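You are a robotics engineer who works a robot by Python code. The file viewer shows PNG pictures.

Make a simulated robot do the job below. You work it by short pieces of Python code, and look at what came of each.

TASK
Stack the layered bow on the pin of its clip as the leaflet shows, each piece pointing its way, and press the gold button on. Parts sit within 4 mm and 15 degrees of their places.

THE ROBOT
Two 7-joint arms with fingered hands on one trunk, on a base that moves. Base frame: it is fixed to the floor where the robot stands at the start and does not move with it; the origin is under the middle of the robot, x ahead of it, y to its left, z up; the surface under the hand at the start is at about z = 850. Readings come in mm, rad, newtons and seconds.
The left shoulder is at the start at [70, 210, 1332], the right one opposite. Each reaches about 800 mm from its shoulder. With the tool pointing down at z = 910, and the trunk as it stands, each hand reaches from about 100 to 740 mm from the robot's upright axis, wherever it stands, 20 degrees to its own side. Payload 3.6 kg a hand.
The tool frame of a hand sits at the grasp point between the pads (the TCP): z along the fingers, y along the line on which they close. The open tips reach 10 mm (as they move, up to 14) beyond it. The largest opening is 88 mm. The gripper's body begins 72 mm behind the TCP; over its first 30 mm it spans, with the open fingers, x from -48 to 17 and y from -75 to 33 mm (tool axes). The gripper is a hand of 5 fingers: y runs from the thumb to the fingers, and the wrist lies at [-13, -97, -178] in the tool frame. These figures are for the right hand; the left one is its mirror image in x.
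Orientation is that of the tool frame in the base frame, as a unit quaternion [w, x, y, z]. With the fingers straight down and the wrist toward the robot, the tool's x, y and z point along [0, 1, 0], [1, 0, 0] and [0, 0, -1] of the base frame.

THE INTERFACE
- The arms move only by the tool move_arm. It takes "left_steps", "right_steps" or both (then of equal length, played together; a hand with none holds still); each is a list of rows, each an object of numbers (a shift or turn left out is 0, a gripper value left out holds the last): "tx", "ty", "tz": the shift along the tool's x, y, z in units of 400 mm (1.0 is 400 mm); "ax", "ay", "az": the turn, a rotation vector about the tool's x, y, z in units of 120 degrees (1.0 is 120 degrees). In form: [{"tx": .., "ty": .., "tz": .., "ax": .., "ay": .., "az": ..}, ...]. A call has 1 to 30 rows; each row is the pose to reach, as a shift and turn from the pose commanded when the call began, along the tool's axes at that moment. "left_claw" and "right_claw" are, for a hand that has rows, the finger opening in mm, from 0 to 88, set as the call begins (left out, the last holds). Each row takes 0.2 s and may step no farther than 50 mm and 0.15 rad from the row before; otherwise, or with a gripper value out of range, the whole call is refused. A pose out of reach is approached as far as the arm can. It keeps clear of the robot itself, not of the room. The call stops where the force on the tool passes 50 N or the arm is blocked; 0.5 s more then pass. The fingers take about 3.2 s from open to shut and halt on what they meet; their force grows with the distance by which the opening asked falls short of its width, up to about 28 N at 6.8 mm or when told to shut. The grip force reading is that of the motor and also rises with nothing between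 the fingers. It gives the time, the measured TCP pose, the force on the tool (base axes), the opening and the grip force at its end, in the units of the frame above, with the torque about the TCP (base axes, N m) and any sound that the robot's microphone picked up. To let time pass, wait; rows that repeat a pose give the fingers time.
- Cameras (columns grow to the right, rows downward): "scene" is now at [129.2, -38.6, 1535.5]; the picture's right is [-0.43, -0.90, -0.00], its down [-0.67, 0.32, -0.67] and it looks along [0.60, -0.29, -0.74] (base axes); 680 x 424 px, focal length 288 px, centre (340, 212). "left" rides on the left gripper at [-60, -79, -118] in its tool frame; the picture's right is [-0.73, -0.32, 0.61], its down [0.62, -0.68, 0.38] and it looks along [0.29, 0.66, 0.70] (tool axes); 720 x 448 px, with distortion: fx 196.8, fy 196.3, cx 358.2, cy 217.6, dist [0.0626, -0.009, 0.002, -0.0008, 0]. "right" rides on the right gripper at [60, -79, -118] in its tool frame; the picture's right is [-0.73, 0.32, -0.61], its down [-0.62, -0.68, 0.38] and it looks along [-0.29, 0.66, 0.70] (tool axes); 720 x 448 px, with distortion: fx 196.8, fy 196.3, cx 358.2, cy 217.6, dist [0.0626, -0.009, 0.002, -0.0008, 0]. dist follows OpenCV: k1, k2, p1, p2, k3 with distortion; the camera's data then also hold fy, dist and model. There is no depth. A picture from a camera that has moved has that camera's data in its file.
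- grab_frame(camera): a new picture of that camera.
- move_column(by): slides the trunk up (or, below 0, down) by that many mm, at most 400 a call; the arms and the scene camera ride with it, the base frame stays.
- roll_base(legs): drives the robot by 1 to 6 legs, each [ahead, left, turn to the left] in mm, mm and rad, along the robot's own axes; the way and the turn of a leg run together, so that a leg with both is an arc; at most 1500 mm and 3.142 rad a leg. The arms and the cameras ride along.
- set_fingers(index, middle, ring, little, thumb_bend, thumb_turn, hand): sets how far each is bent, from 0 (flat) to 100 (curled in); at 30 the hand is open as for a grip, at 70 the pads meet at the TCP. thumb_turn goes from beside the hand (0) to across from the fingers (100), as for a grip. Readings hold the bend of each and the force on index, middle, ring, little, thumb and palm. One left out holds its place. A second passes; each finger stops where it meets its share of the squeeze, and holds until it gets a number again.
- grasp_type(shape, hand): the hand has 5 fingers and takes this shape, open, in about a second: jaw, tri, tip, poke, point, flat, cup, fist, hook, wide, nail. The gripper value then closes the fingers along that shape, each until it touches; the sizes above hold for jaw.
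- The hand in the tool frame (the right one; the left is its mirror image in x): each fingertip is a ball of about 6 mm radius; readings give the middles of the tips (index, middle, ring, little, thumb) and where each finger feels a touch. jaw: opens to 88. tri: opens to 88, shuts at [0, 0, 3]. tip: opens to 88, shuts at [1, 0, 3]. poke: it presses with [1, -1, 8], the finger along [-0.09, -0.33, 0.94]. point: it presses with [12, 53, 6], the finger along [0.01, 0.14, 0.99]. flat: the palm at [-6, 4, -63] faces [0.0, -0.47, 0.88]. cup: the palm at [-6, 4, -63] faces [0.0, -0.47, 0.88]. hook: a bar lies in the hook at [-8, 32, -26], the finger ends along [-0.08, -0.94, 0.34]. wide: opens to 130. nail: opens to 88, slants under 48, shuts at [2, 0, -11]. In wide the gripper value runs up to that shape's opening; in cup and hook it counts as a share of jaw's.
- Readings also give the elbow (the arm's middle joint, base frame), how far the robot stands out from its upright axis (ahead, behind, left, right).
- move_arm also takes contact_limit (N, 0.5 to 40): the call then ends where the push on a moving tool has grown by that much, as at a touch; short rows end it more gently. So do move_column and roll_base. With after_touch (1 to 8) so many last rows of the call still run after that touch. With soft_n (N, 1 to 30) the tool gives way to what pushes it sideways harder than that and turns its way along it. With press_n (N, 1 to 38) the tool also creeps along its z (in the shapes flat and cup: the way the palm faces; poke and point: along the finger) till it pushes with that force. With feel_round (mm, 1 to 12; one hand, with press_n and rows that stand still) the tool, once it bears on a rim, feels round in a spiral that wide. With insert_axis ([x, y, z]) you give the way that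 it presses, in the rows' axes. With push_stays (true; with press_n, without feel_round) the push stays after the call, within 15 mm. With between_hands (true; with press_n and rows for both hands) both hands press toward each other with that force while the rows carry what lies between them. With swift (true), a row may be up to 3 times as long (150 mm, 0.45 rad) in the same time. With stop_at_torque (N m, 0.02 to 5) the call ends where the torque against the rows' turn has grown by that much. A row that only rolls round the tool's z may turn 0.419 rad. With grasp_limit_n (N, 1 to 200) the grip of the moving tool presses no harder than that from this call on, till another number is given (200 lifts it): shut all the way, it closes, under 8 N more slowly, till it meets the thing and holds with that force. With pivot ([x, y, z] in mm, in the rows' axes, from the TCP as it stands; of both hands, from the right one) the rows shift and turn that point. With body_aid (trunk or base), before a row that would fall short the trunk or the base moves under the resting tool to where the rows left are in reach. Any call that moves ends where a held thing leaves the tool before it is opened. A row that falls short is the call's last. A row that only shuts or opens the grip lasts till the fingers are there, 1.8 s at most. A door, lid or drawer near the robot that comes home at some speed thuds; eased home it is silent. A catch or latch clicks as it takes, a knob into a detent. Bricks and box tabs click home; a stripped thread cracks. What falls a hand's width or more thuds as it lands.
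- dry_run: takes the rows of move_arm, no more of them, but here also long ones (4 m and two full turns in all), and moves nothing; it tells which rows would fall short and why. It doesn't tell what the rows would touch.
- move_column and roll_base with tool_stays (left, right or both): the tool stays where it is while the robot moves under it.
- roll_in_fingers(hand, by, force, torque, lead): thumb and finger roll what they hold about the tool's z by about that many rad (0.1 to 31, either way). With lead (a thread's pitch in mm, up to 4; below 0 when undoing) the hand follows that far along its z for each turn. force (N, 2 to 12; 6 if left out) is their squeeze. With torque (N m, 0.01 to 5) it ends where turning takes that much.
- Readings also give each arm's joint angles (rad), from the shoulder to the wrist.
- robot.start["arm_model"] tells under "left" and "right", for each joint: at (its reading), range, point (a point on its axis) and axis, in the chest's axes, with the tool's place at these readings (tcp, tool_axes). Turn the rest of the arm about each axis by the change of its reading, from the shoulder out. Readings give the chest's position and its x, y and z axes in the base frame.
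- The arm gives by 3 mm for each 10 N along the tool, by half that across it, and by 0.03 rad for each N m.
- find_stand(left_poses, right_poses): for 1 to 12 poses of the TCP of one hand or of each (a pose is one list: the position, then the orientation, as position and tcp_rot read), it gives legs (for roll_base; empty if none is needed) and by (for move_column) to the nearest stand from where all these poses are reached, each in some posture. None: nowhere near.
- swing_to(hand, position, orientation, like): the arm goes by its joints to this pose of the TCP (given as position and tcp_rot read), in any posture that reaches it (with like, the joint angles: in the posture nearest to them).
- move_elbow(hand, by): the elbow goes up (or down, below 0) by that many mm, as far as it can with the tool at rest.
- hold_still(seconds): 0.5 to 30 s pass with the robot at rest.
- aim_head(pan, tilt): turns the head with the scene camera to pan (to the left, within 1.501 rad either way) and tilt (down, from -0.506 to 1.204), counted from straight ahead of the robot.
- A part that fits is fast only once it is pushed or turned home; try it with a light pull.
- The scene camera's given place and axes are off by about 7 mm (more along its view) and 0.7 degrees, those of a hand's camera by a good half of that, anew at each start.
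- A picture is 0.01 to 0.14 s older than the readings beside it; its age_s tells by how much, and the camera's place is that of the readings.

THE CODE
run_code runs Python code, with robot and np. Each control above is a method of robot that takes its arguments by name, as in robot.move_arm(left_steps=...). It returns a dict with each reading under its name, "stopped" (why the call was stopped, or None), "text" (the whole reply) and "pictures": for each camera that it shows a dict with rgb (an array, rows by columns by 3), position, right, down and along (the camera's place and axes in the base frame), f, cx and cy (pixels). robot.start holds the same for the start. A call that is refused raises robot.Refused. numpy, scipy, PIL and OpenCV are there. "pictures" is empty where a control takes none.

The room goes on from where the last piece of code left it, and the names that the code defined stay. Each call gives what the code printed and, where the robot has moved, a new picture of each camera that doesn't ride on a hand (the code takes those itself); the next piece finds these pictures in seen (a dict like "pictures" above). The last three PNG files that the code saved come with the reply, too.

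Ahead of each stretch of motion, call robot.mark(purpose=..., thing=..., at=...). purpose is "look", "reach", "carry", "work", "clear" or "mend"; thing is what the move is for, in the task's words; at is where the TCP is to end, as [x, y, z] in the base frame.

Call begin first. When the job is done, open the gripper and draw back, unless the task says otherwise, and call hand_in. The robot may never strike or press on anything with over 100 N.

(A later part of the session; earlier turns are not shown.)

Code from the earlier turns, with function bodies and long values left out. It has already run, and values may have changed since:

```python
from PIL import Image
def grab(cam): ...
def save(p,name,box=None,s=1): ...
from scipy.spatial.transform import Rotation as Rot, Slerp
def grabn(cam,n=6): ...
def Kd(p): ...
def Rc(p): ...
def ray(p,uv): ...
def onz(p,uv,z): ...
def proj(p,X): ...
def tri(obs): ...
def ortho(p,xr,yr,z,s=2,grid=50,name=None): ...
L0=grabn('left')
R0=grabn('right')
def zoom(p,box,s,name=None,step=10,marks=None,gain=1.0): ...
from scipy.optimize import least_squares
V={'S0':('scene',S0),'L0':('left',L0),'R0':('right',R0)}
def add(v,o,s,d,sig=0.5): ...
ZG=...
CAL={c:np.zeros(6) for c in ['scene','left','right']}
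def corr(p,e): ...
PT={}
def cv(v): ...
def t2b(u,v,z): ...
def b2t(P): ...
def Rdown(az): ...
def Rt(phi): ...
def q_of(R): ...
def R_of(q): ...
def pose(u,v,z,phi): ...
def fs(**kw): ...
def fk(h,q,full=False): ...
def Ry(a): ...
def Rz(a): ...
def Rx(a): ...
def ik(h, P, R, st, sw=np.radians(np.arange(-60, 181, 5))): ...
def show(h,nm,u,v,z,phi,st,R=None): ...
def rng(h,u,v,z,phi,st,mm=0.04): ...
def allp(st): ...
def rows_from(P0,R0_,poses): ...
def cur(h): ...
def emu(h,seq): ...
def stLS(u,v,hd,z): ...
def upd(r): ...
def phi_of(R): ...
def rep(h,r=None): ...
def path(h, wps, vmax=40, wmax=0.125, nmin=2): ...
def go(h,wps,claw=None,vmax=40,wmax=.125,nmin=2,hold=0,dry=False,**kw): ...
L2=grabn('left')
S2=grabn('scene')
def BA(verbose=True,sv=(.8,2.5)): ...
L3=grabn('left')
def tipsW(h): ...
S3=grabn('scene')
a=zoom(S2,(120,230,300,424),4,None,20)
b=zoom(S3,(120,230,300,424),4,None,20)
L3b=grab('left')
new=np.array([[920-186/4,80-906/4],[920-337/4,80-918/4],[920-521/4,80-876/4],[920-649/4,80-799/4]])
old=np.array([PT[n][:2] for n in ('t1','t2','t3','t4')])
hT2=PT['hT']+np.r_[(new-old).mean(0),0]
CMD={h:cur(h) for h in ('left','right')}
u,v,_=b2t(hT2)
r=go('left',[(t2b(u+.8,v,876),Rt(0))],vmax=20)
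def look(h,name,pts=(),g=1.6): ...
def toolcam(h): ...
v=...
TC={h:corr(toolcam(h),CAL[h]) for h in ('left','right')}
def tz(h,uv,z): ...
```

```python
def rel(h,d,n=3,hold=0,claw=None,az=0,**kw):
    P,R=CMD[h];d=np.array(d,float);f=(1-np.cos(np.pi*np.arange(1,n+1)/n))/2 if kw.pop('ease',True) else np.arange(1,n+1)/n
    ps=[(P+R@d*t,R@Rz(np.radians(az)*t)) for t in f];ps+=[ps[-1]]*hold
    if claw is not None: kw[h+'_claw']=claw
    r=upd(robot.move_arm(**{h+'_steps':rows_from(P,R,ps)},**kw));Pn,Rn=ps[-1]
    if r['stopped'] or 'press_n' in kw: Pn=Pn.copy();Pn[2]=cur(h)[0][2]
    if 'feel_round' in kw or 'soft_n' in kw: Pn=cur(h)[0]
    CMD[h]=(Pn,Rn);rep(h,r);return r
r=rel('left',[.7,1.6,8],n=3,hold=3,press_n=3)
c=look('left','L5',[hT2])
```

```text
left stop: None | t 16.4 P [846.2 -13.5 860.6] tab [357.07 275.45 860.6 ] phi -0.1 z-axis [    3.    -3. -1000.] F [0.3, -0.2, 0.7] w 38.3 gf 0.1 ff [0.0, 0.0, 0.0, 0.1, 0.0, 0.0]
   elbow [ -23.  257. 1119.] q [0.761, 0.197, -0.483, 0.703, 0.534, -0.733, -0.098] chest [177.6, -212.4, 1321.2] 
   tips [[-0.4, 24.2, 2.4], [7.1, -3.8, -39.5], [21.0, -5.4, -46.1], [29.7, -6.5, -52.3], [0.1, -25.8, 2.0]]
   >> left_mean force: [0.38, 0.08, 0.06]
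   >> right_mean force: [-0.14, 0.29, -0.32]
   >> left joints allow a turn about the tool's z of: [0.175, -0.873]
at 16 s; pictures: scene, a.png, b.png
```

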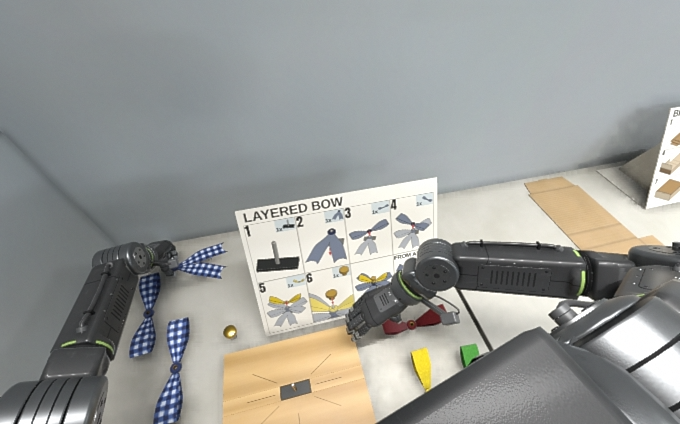

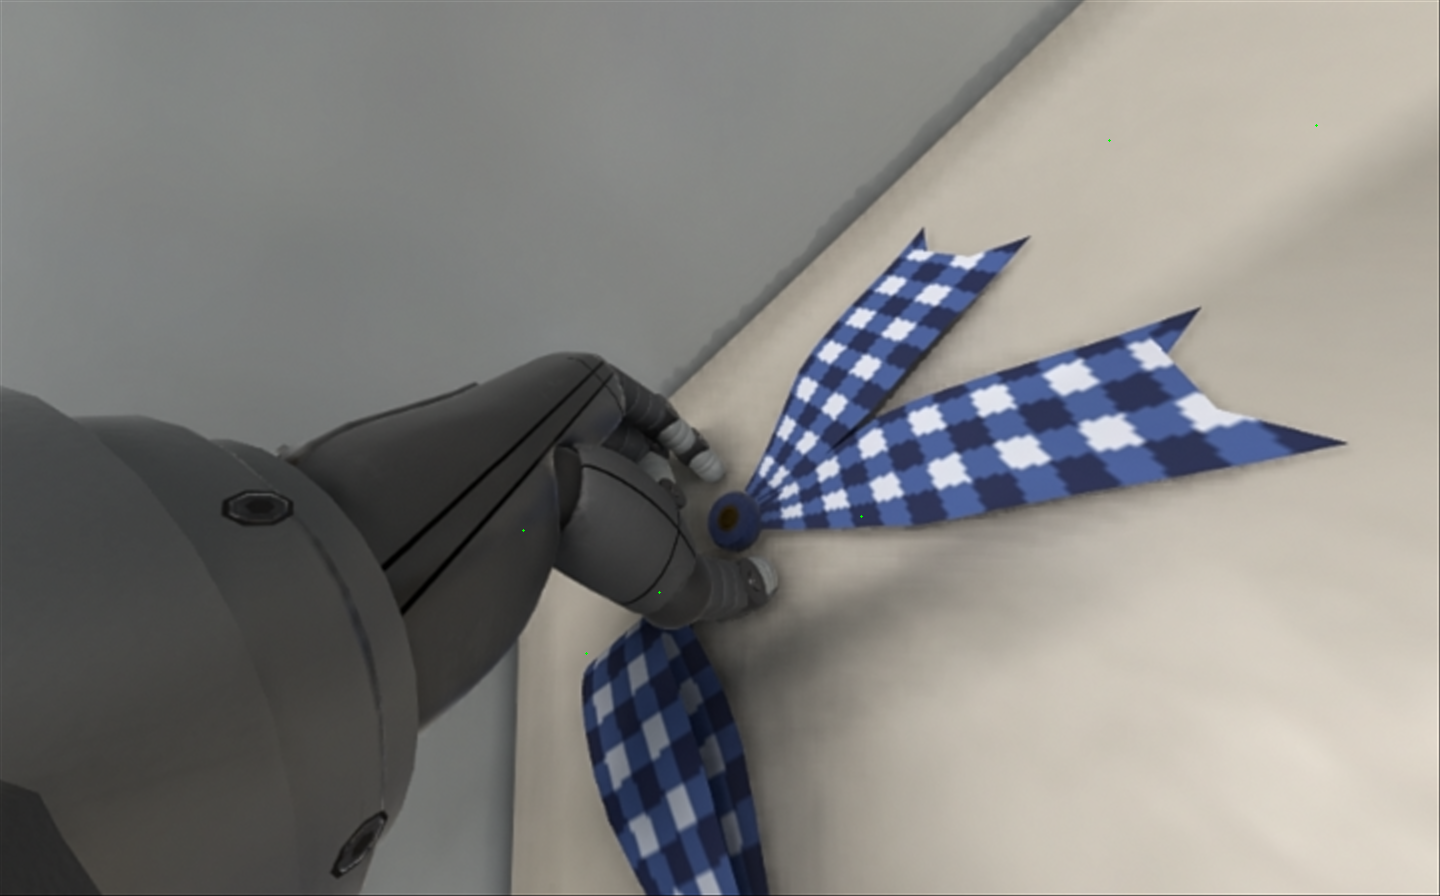

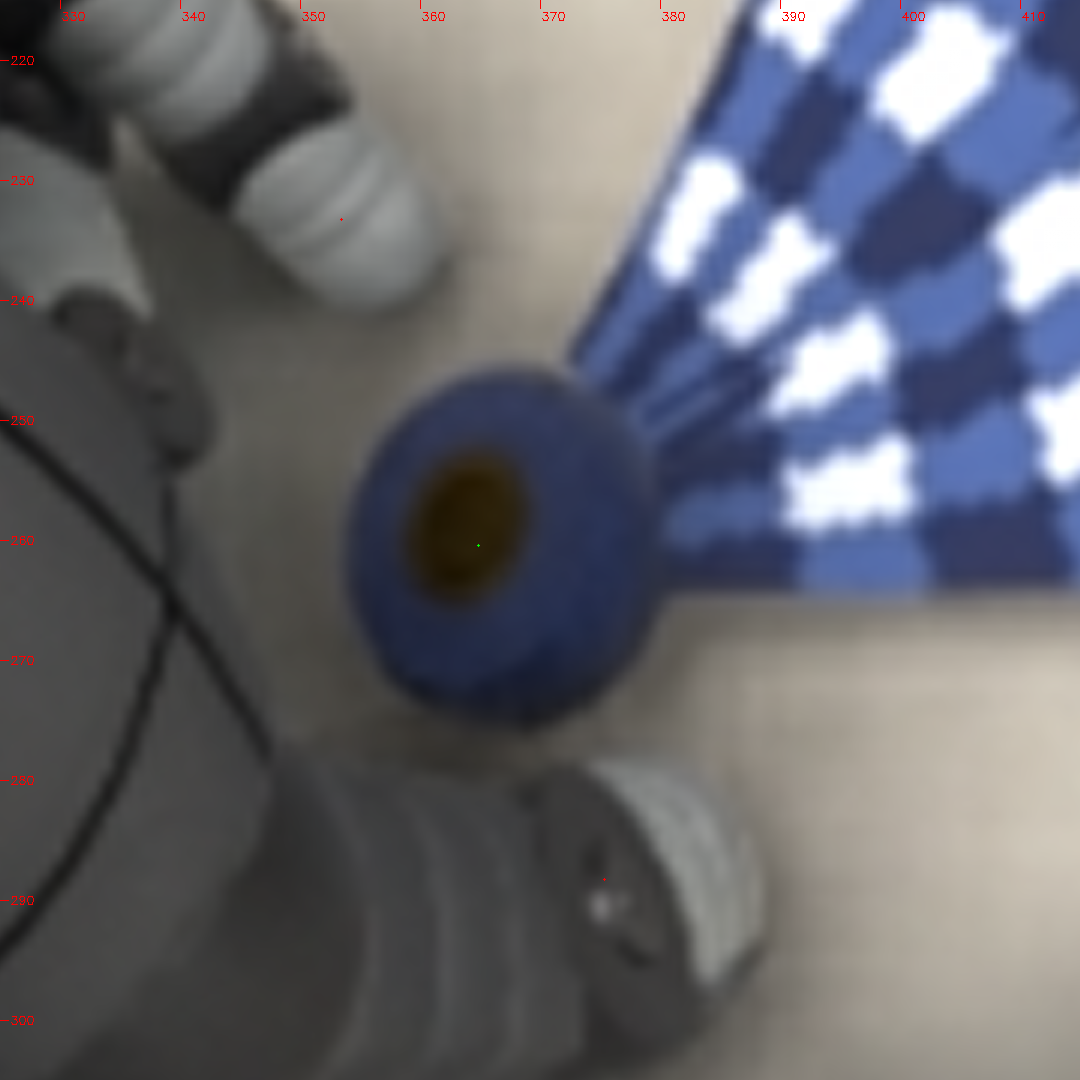

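```python
for z in (0,2,4): print(tz('left',(325+467/12,215+527/12),z))
r=rel('left',[0,0,0],n=4,press_n=3)
c=look('left','L6',[hT2])
```

```text
[-0.66 -1.97  0.  ]
[ 0.35 -0.7   2.  ]
[1.35 0.57 4.  ]
left stop: None | t 17.9 P [846.5 -13.6 860.6] tab [357.39 275.41 860.6 ] phi -0.1 z-axis [    3.    -3. -1000.] F [-0.5, 0.0, 5.3] w 34.9 gf 0.1 ff [0.2, 0.0, 0.1, 0.1, 4.7, 0.0]
   elbow [ -18.  254. 1125.] q [0.766, 0.194, -0.482, 0.689, 0.538, -0.726, -0.105] chest [175.5, -214.0, 1321.0] 
   tips [[0.2, 24.2, 4.1], [7.1, -3.8, -39.5], [21.0, -5.4, -46.1], [29.7, -6.5, -52.3], [0.3, -26.3, 2.9]]
   >> left_mean force: [-0.23, 0.1, 3.45]
   >> left_touch: [-, -, -, -, [-2.5, -29.0, 10.4]]
   >> right_mean force: [-0.08, 0.14, -0.13]
   >> left joints allow a turn about the tool's z of: [0.175, -0.873]
at 18 s; pictures: scene, a.png, b.png
```

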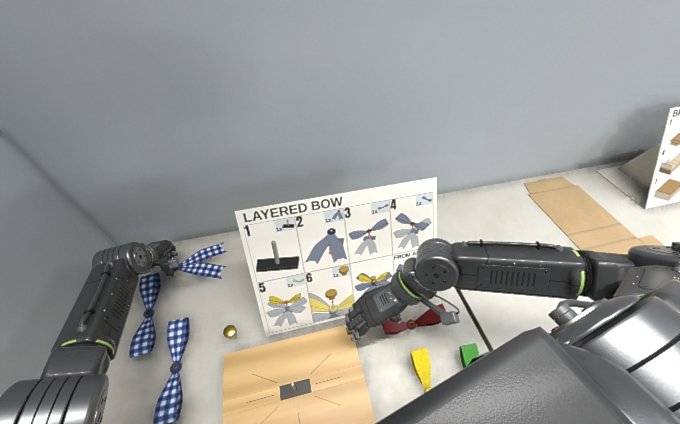

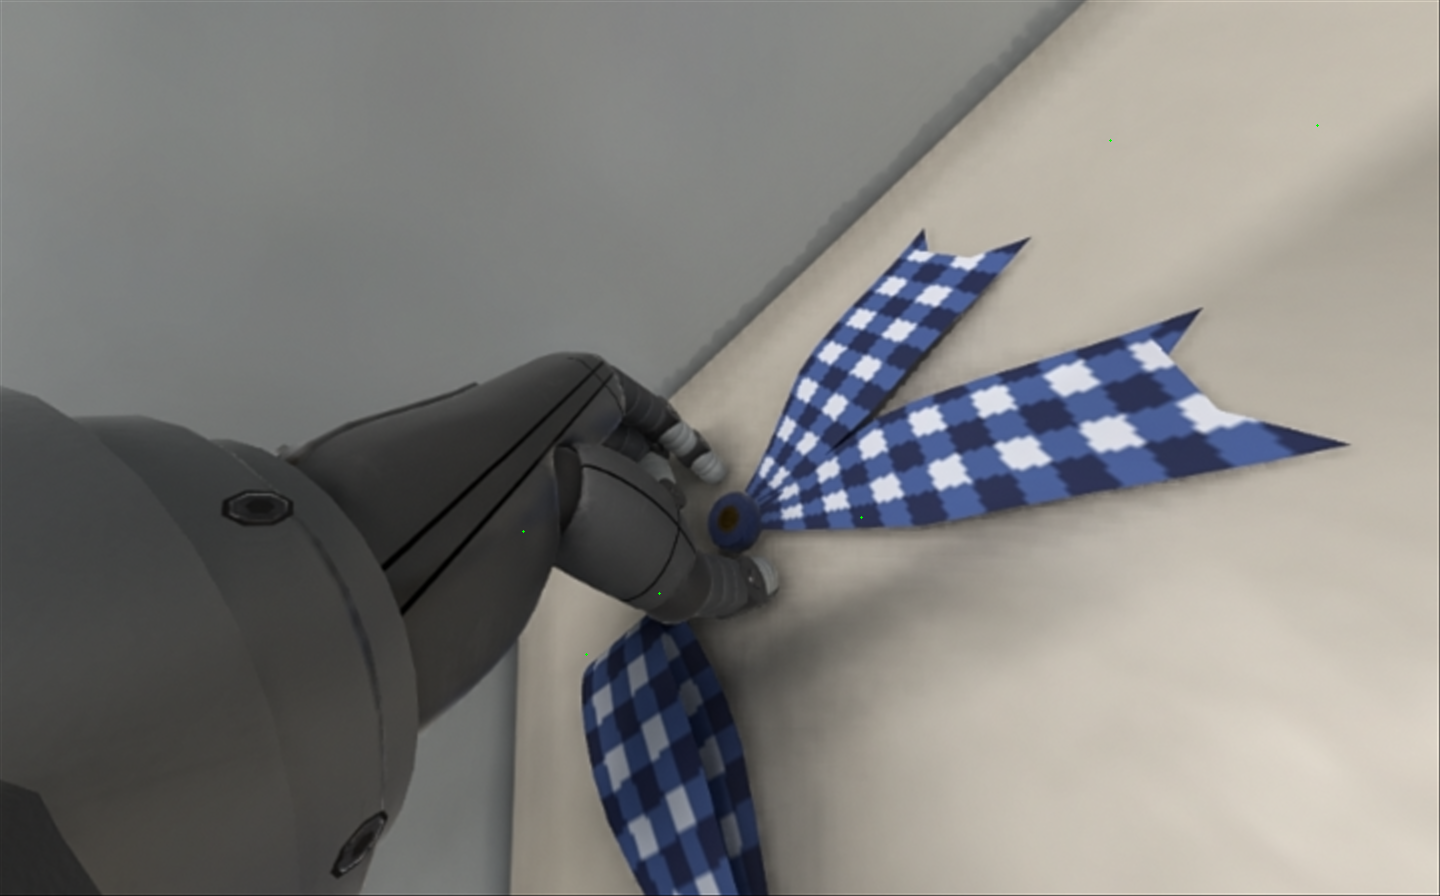

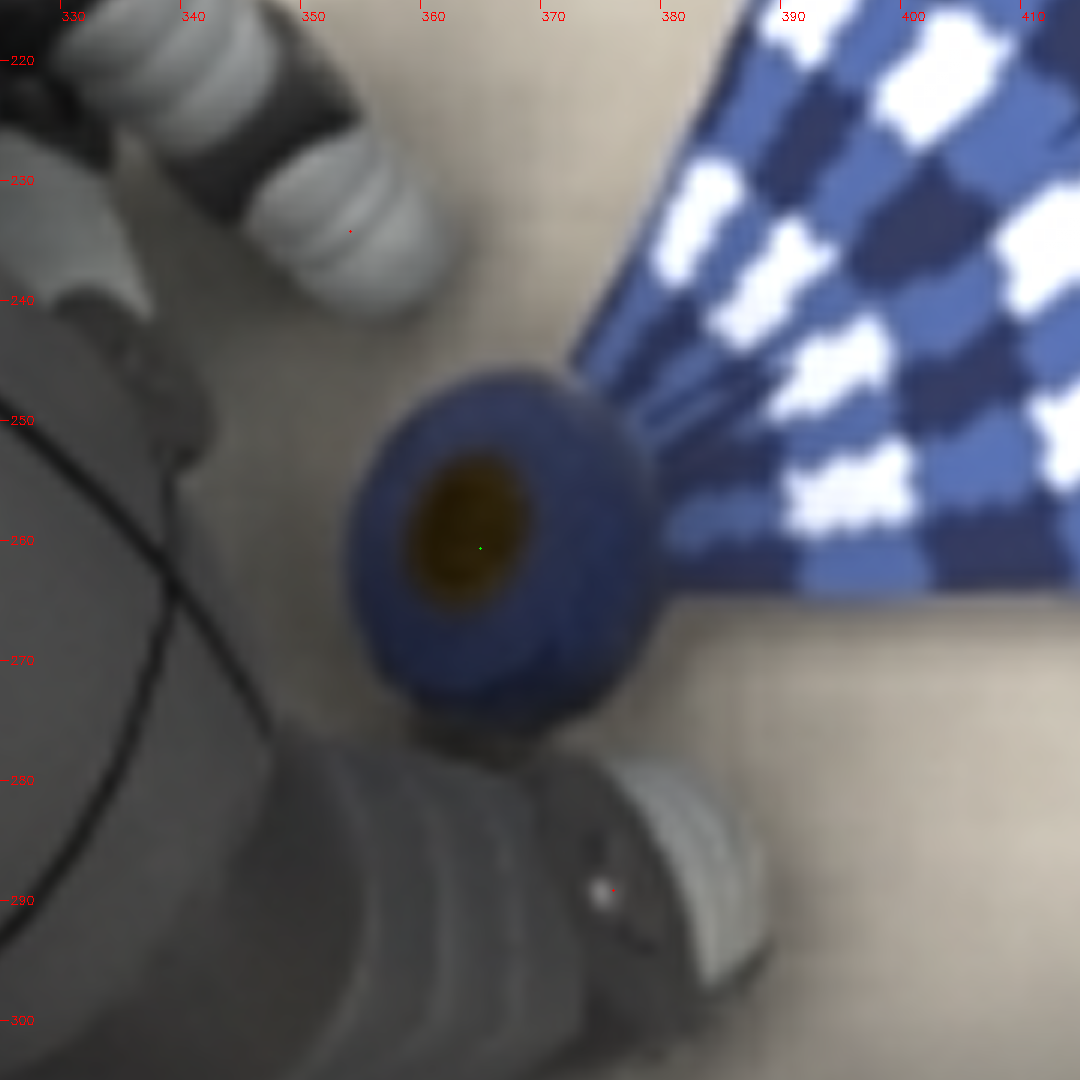

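```python
r=rel('left',[0,0,-1.2],n=1,hold=4,claw=0,grasp_limit_n=10)
c=look('left','L7',[hT2])
```

```text
left stop: None | t 19.6 P [846.1 -13.4 860.2] tab [356.96 275.53 860.2 ] phi -0.1 z-axis [    3.    -3. -1000.] F [0.3, 0.2, 3.0] w 18.6 gf 8.8 ff [10.2, 0.0, 0.0, 0.0, 8.3, 0.0]
   elbow [ -21.  258. 1122.] q [0.763, 0.195, -0.482, 0.698, 0.536, -0.73, -0.101] chest [176.4, -212.8, 1321.9] 
   tips [[0.4, 13.2, 3.4], [6.5, -4.0, -44.7], [20.6, -6.3, -49.9], [30.1, -5.8, -54.4], [-0.3, -14.6, 1.4]]
   >> left_mean force: [0.51, -0.55, 2.65]
   >> left_touch: [[0.0, 10.8, 4.5], -, -, -, [0.6, -10.6, 2.0]]
   >> right_mean force: [0.23, 0.09, 0.03]
   >> left joints allow a turn about the tool's z of: [0.175, -0.873]
at 20 s; pictures: scene, a.png, b.png
```

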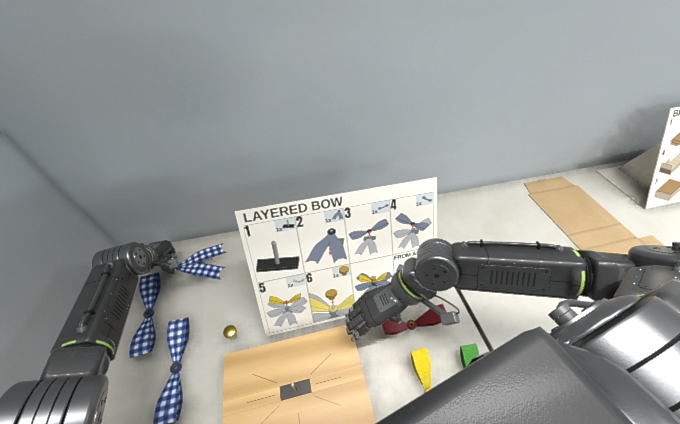

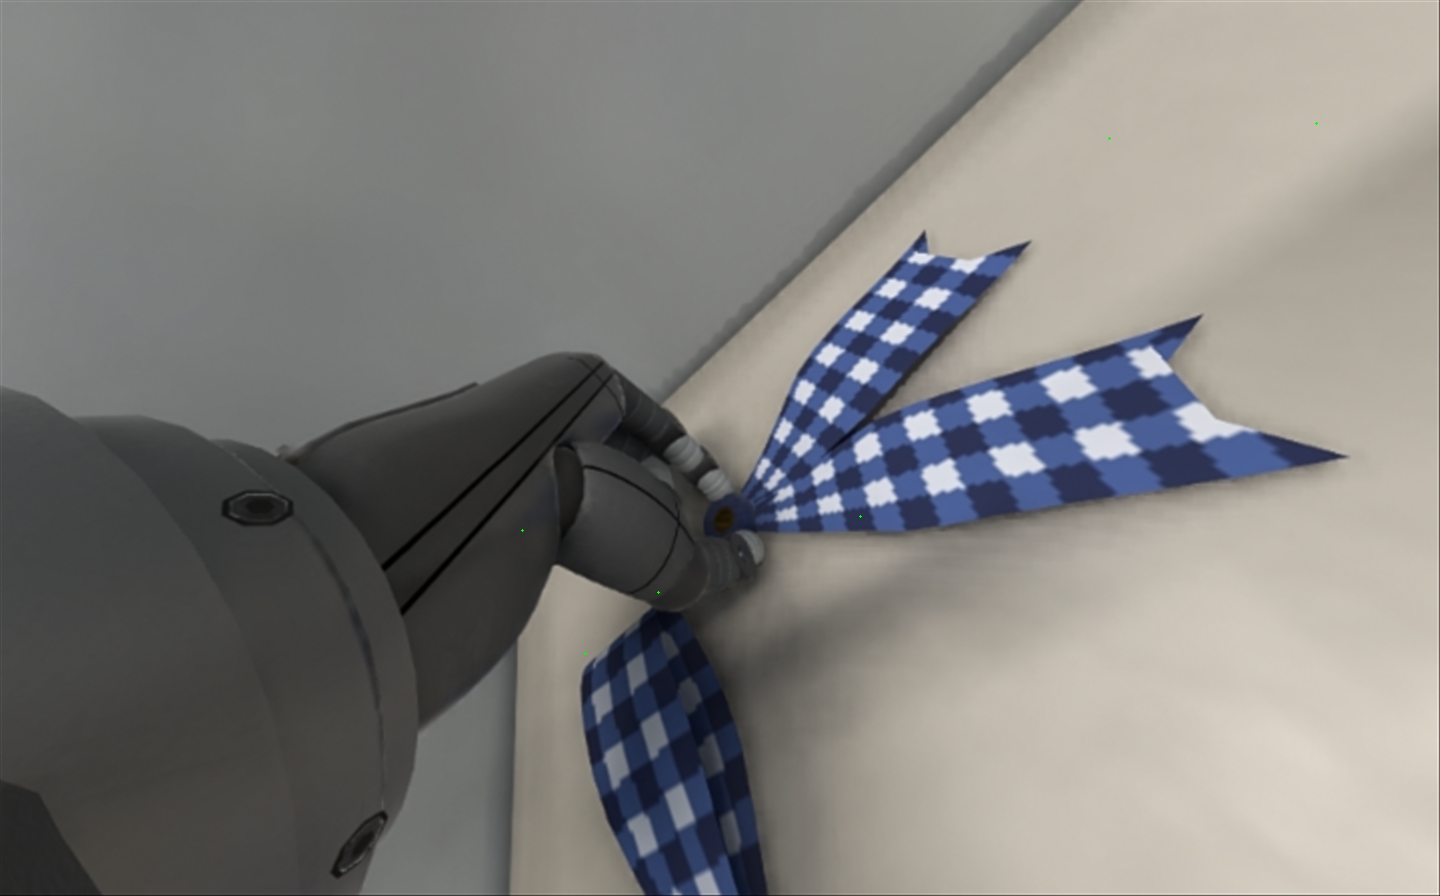

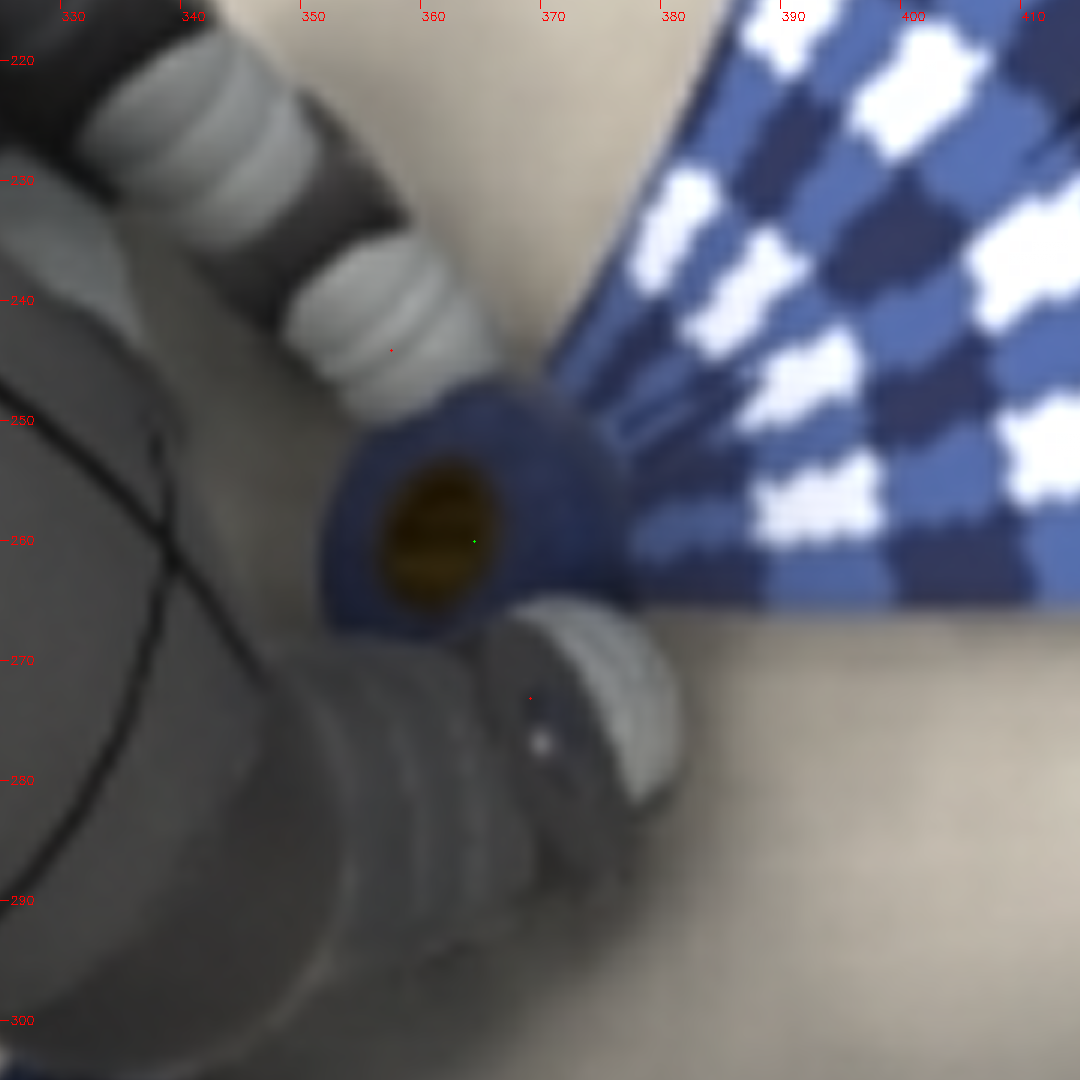

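```python
robot.mark(purpose='carry',thing='tails piece of the bow',at=[440.,-209.,874.])
P,R=CMD['left'];u,v,z=b2t(P)
r=go('left',[(t2b(u,v,z+15),R,2),(t2b(u-25,v-12,915),R)],vmax=20)
c=look('left','L8')
```

```text
left stop: None | t 21.5 P [817.  -20.4 914.3] tab [329.93 262.68 914.3 ] phi -0.1 z-axis [    3.    -3. -1000.] F [-0.2, 0.6, -0.1] w 16.7 gf 4.5 ff [3.9, 0.1, 0.0, 0.0, 4.1, 0.0]
   elbow [ -61.  281. 1097.] q [0.625, 0.305, -0.469, 1.168, 0.456, -0.998, 0.082] chest [176.8, -212.5, 1321.9] 
   tips [[0.4, 13.2, 3.4], [7.5, -1.8, -48.6], [21.8, -4.3, -54.9], [31.2, -3.6, -58.8], [-1.1, -16.7, 2.3]]
   >> left_touch: [[0.4, 9.3, 3.2], -, -, -, [0.4, -10.8, 2.2]]
   >> left joints allow a turn about the tool's z of: [0.873, -1.571]
at 22 s; pictures: scene, a.png, b.png
```

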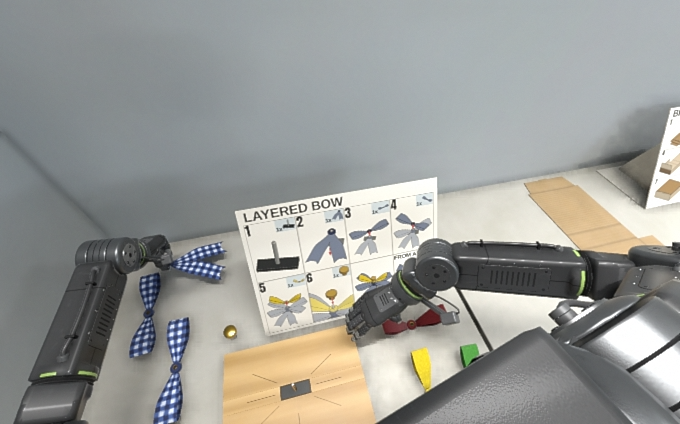

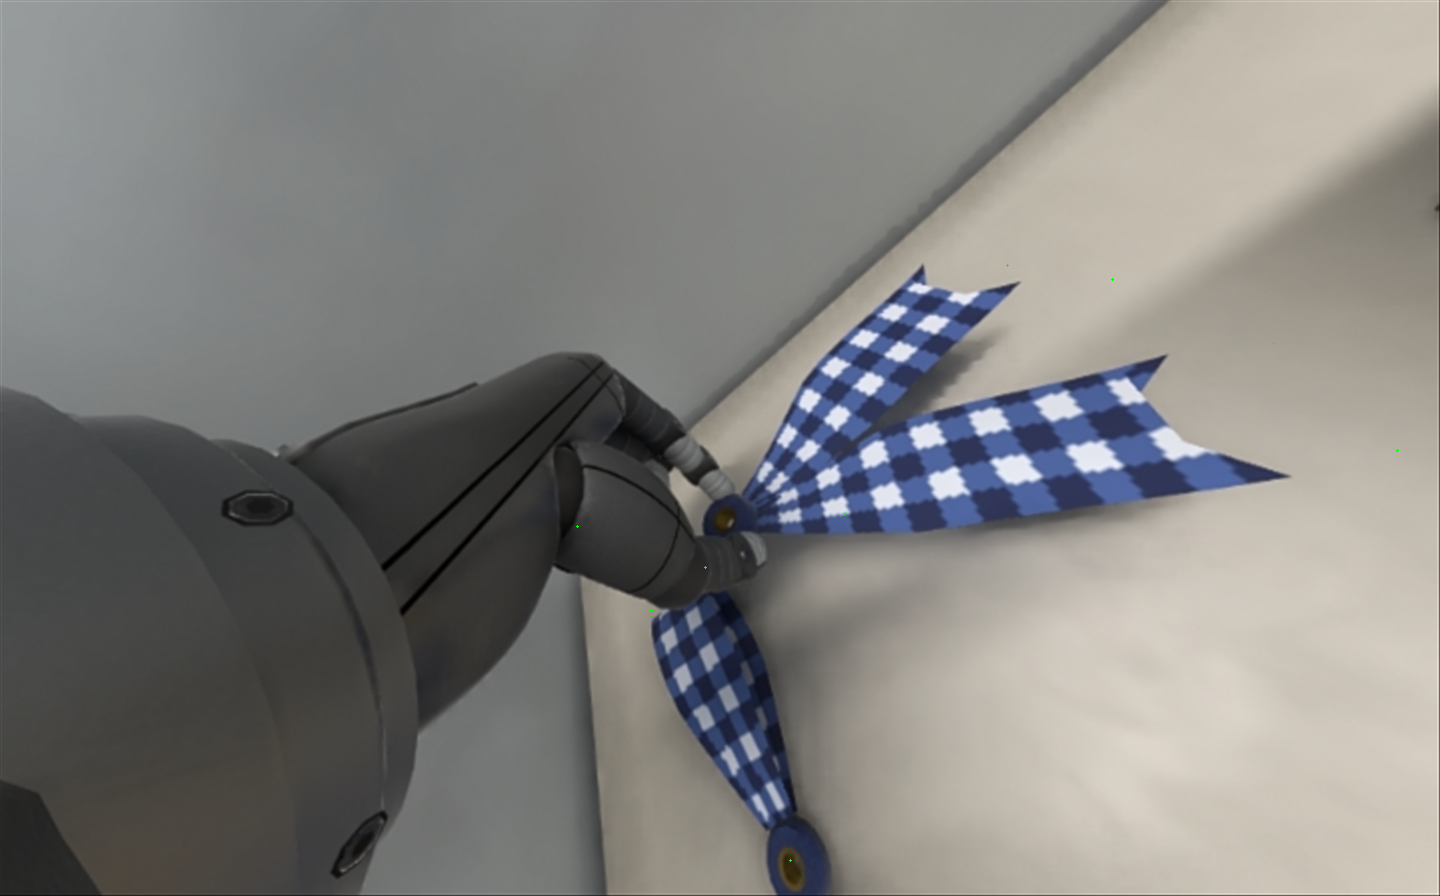

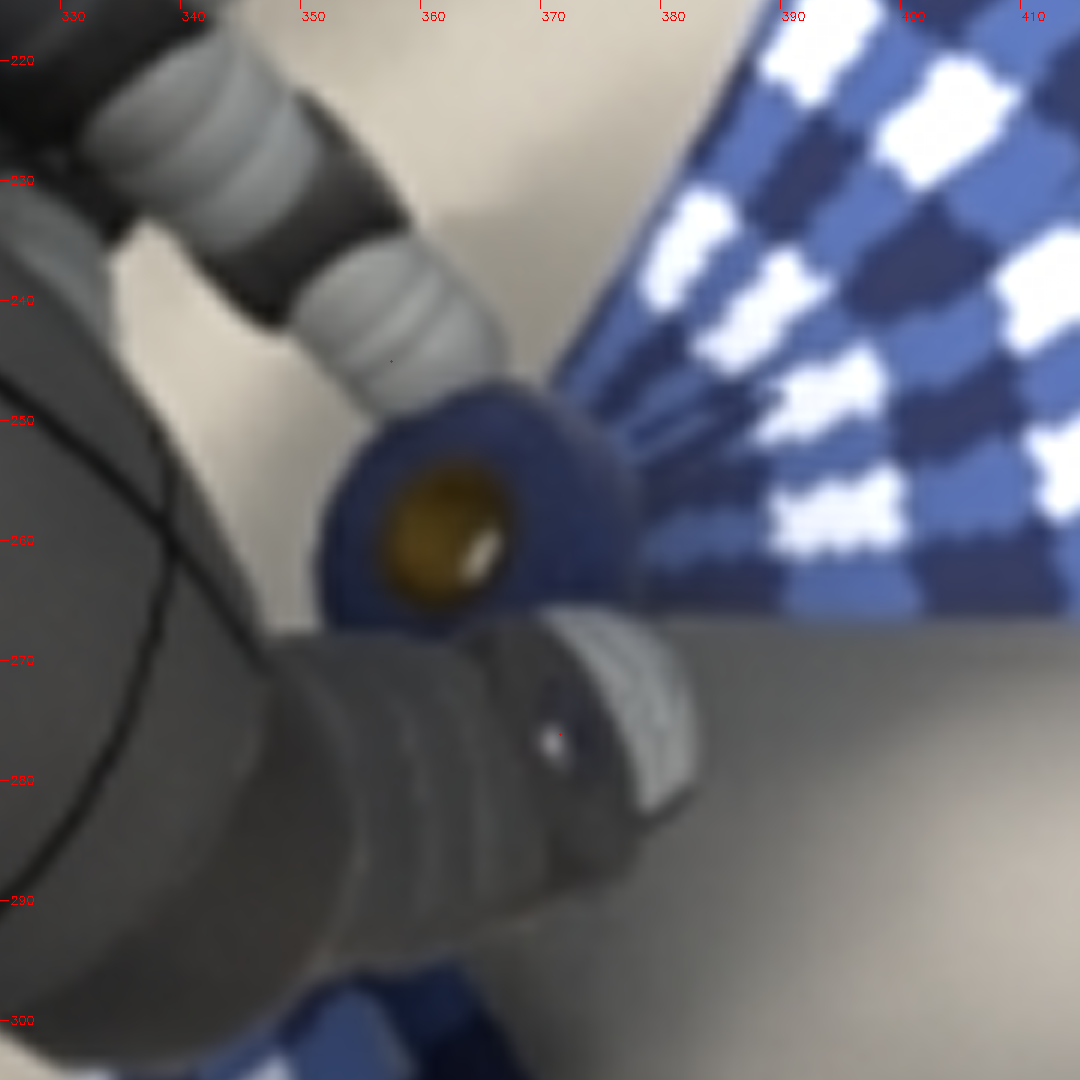

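```python
tp6=np.array([(923,229),(1031,237),(1204,307),(1352,444)])/2
TM=np.array([tz('left',q,9.5) for q in tp6]+[tz('left',(325+468/12,215+530/12),2.4)]);print(TM)
TMc=TM-TM[-1]
def pnp(h,M,uvs,x0=None,w=None,zs=1.0,z0=2.4):
    def f(x):
        e=(proj(TC[h],Rot.from_rotvec(x[3:]).apply(M)+x[:3])-uvs)
        if w is not None: e=e*np.array(w)[:,None]
        return np.r_[e.ravel(),(x[2]-z0)/zs]
    s=least_squares(f,np.r_[0,0,z0,0,0,0.] if x0 is None else x0);print('pos',s.x[:3],'rot deg',np.degrees(s.x[3:]),'res',s.fun.round(1));return s.x
pnp('left',TMc,np.vstack([np.array([(925,231),(1032,241),(1204,314),(1350,457)])/2,[325+440/12,215+535/12]]),w=[1,1,1,1,3])
pnp('left',TMc,np.vstack([np.array([(923,264),(1020,282),(1168,354),(1291,476)])/2,[325+445/12,215+535/12]]),w=[1,1,1,1,3])
print(emu.__name__, rng('left',0,0,935,-89,(-255,-57,12.1,1322)),'|',rng('left',0,0,875,-89,(-255,-57,12.1,1322)))
print(b2t(cur('right')[0]))
```

```text
[[-122.78   55.18    9.5 ]
 [-134.2    19.67    9.5 ]
 [-133.73  -27.98    9.5 ]
 [-121.38  -63.49    9.5 ]
 [   0.56   -0.66    2.4 ]]
pos [2.5  0.28 2.34] rot deg [ 1.09 -0.59  1.27] res [-0.2  0.2  0.  -0.2  0.   0.   0.   0.1  0.1 -0.1 -0.1]
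pos [2.15 0.05 2.34] rot deg [ 0.28  7.65 -0.25] res [-0.4  0.4 -0.1 -0.3  0.1 -0.1  0.   0.3  0.1 -0.1 -0.1]
emu d=328 40..125 (V 315..374) | d=369 25..125 (V 265..361)
[  56.3  -179.86  930.  ]
at 22 s; pictures: none, as the robot has not moved
```

```python
r=upd(robot.move_column(by=60));print(r['stopped'],r['left_finger forces'])
CMD={h:cur(h) for h in ('left','right')}
Rg=Rt(-88.3)@Ry(np.radians(-8))
Pg=t2b(0,0,929)-Rg@np.array([2.15,0,2.4])
r=go('left',[(t2b(160,225,960),Rt(-35)@Ry(np.radians(-4))),(t2b(40,100,945),Rt(-73)@Ry(np.radians(-7))),(Pg,Rg)],vmax=36)
PINT=np.r_[PT['pin'][:2],910.]
c=look('left','L9',[PINT,PINT-[0,0,47]])
R3=grabn('right');V['R3']=('right',R3);zoom(R3,(260,90,400,200),9,'c.png',10,gain=1.3,marks=[proj(cv('R3'),PINT)]);
```

```text
None [3.6, 0.0, 0.0, 0.1, 3.7, 0.0]
left stop: None | t 26.6 P [ 441.6 -210.1  933.1] tab [  1.71  -0.36 933.1 ] phi -88.2 z-axis [-136.   28. -990.] F [-0.8, -0.8, -1.0] w 16.3 gf 4.2 ff [3.5, 0.0, 0.0, 0.0, 3.6, 0.1]
   elbow [-167.  310. 1119.] q [0.298, 0.515, -1.045, 1.923, 1.035, -1.203, -0.724] chest [175.9, -212.8, 1382.9] 
   tips [[-0.3, 13.3, 3.2], [7.2, -1.9, -48.0], [20.7, -3.3, -53.5], [31.4, -4.4, -59.4], [-0.7, -15.3, 3.7]]
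   >> left_touch: [[1.2, 9.3, 3.0], -, -, -, [0.7, -12.0, 1.5]]
   >> left joints allow a turn about the tool's z of: [3.142, -1.92]
at 27 s; pictures: scene, a.png, b.png, c.png
```

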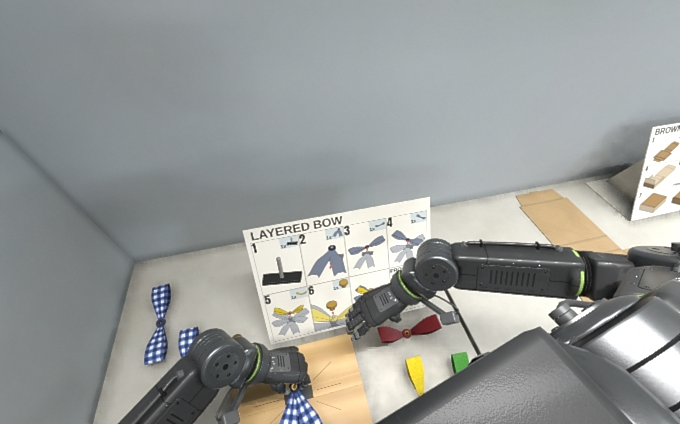

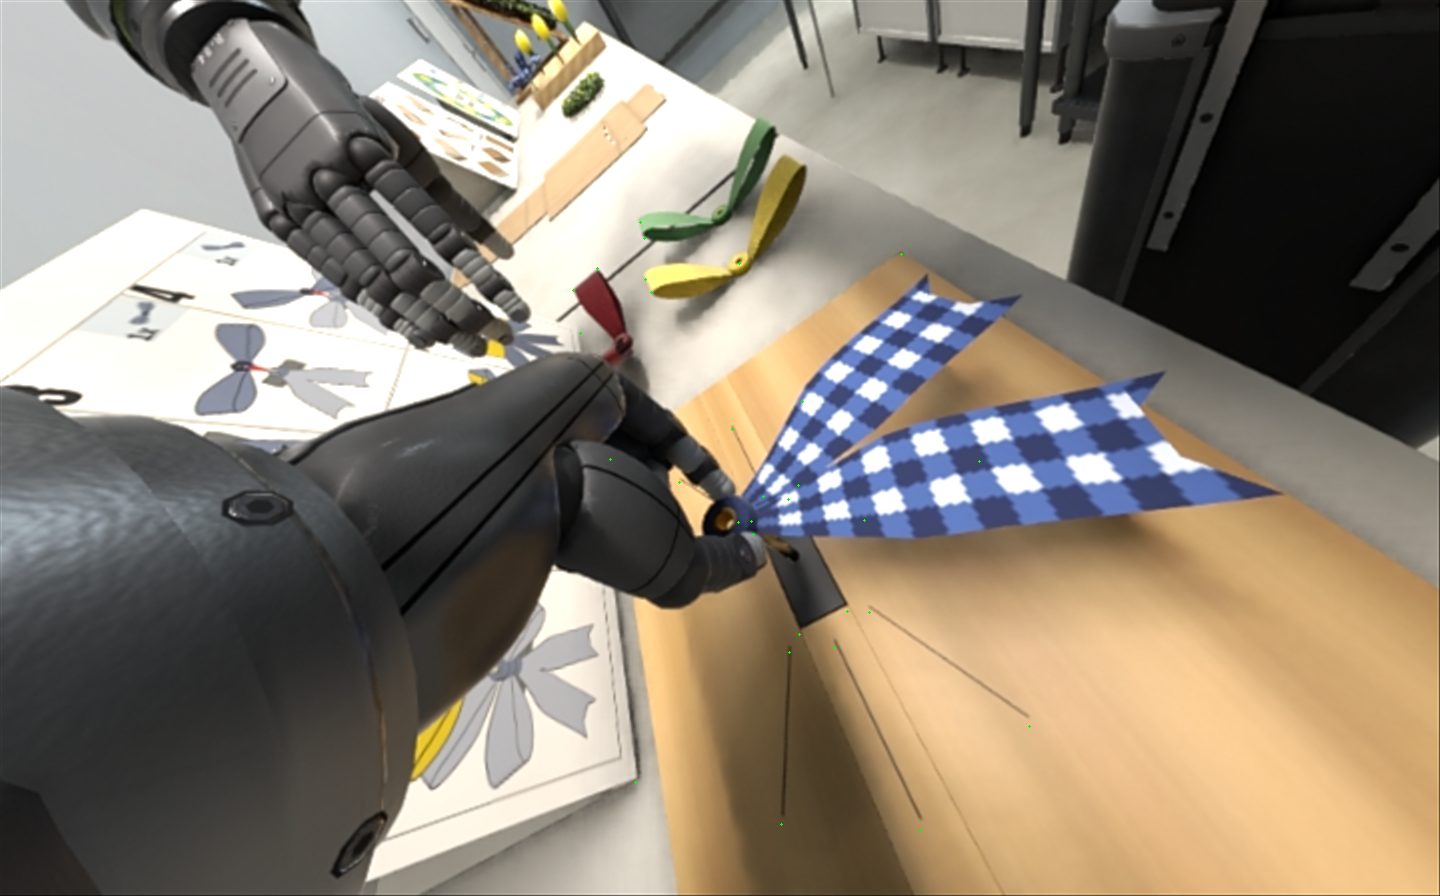

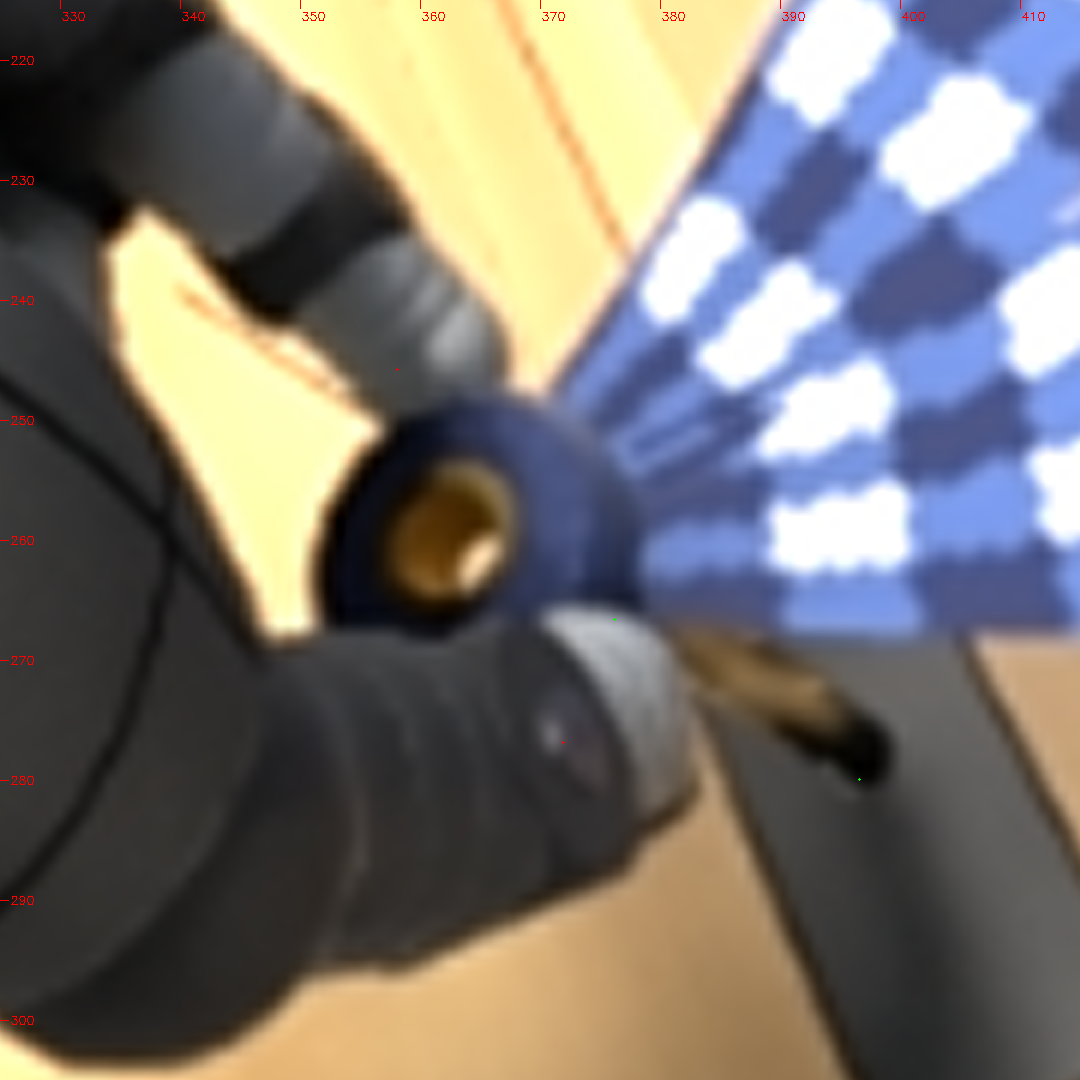

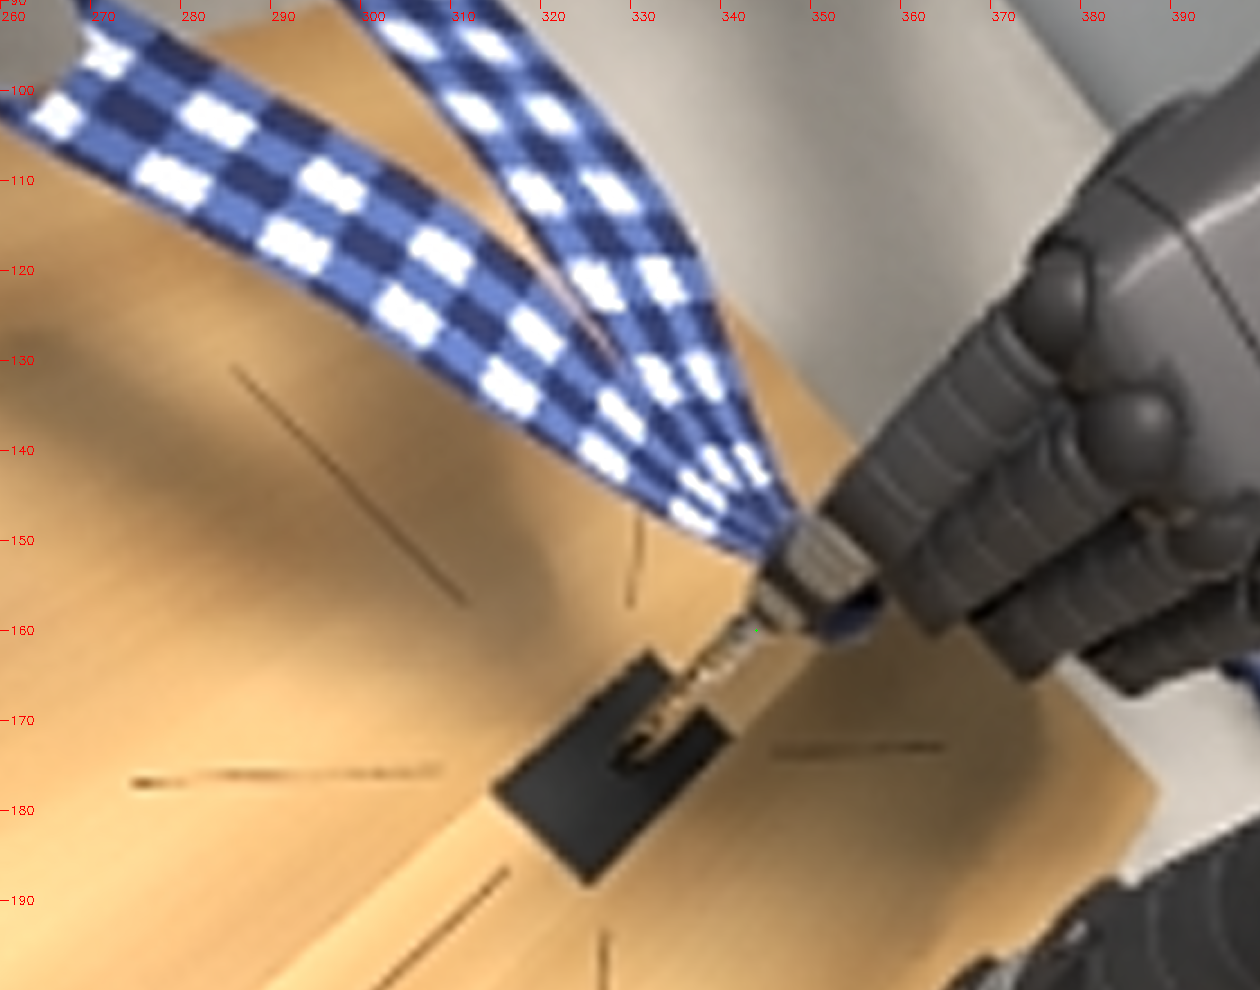

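```python
for n in ZG['board']+ZG['clip']:
    if n in PT: t=b2t(PT[n]);print(n,t[:2],round(np.hypot(*t[:2]),1),round(np.degrees(np.arctan2(t[1],t[0]))+90,1))
S4=grabn('scene');V['S4']=('scene',S4)
zoom(L9,(370,260,540,420),8,'a.png',10,gain=1.2);
zoom(S4,(255,360,345,424),14,'b.png',10,gain=1.3);
zoom(R3,(235,50,385,230),7,'c.png',10,gain=1.1);
```

```text
bFL [ 99.46 139.55] 171.4 144.5
bFR [  98.98 -139.68] 171.2 35.3
bNL [-149.53  139.22] 204.3 227.0
bNR [-149.65 -139.01] 204.2 -47.1
i0 [  0.02 -39.46] 39.5 0.0
i30 [ 19.7  -33.88] 39.2 30.2
i150 [20.12 34.61] 40.0 149.8
i180 [ 0.11 40.44] 40.4 179.8
i210 [-20.18  34.64] 40.1 210.2
i270 [-39.73  -0.06] 39.7 -89.9
i330 [-20.07 -34.16] 39.6 -30.4
o0 [ -0.13 -94.82] 94.8 -0.1
o30 [ 47.68 -81.85] 94.7 30.2
o150 [47.74 82.38] 95.2 149.9
o180 [ 0.13 95.54] 95.5 179.9
o210 [-47.35  82.76] 95.3 209.8
o270 [-95.29   0.73] 95.3 269.6
o330 [-47.87 -82.36] 95.3 -30.2
cFL [12.34 30.34] 32.7 157.9
cFR [ 12.43 -30.12] 32.6 22.4
cNL [-12.02  30.56] 32.8 201.5
cNR [-12.08 -30.32] 32.6 -21.7
Traceback (most recent call last):
  File "code32", line 5, in <module>
    zoom(L9,(370,260,540,420),8,'a.png',10,gain=1.2);
         ^^
NameError: name 'L9' is not defined
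at 27 s; pictures: none, as the robot has not moved
```

```python
zoom(V['L9'][1],(370,260,540,420),8,'a.png',10,gain=1.2);
zoom(S4,(255,360,345,424),14,'b.png',10,gain=1.3);
zoom(R3,(235,50,385,230),7,'c.png',10,gain=1.1);
```

```text
at 27 s; pictures: a.png, b.png, c.png
```

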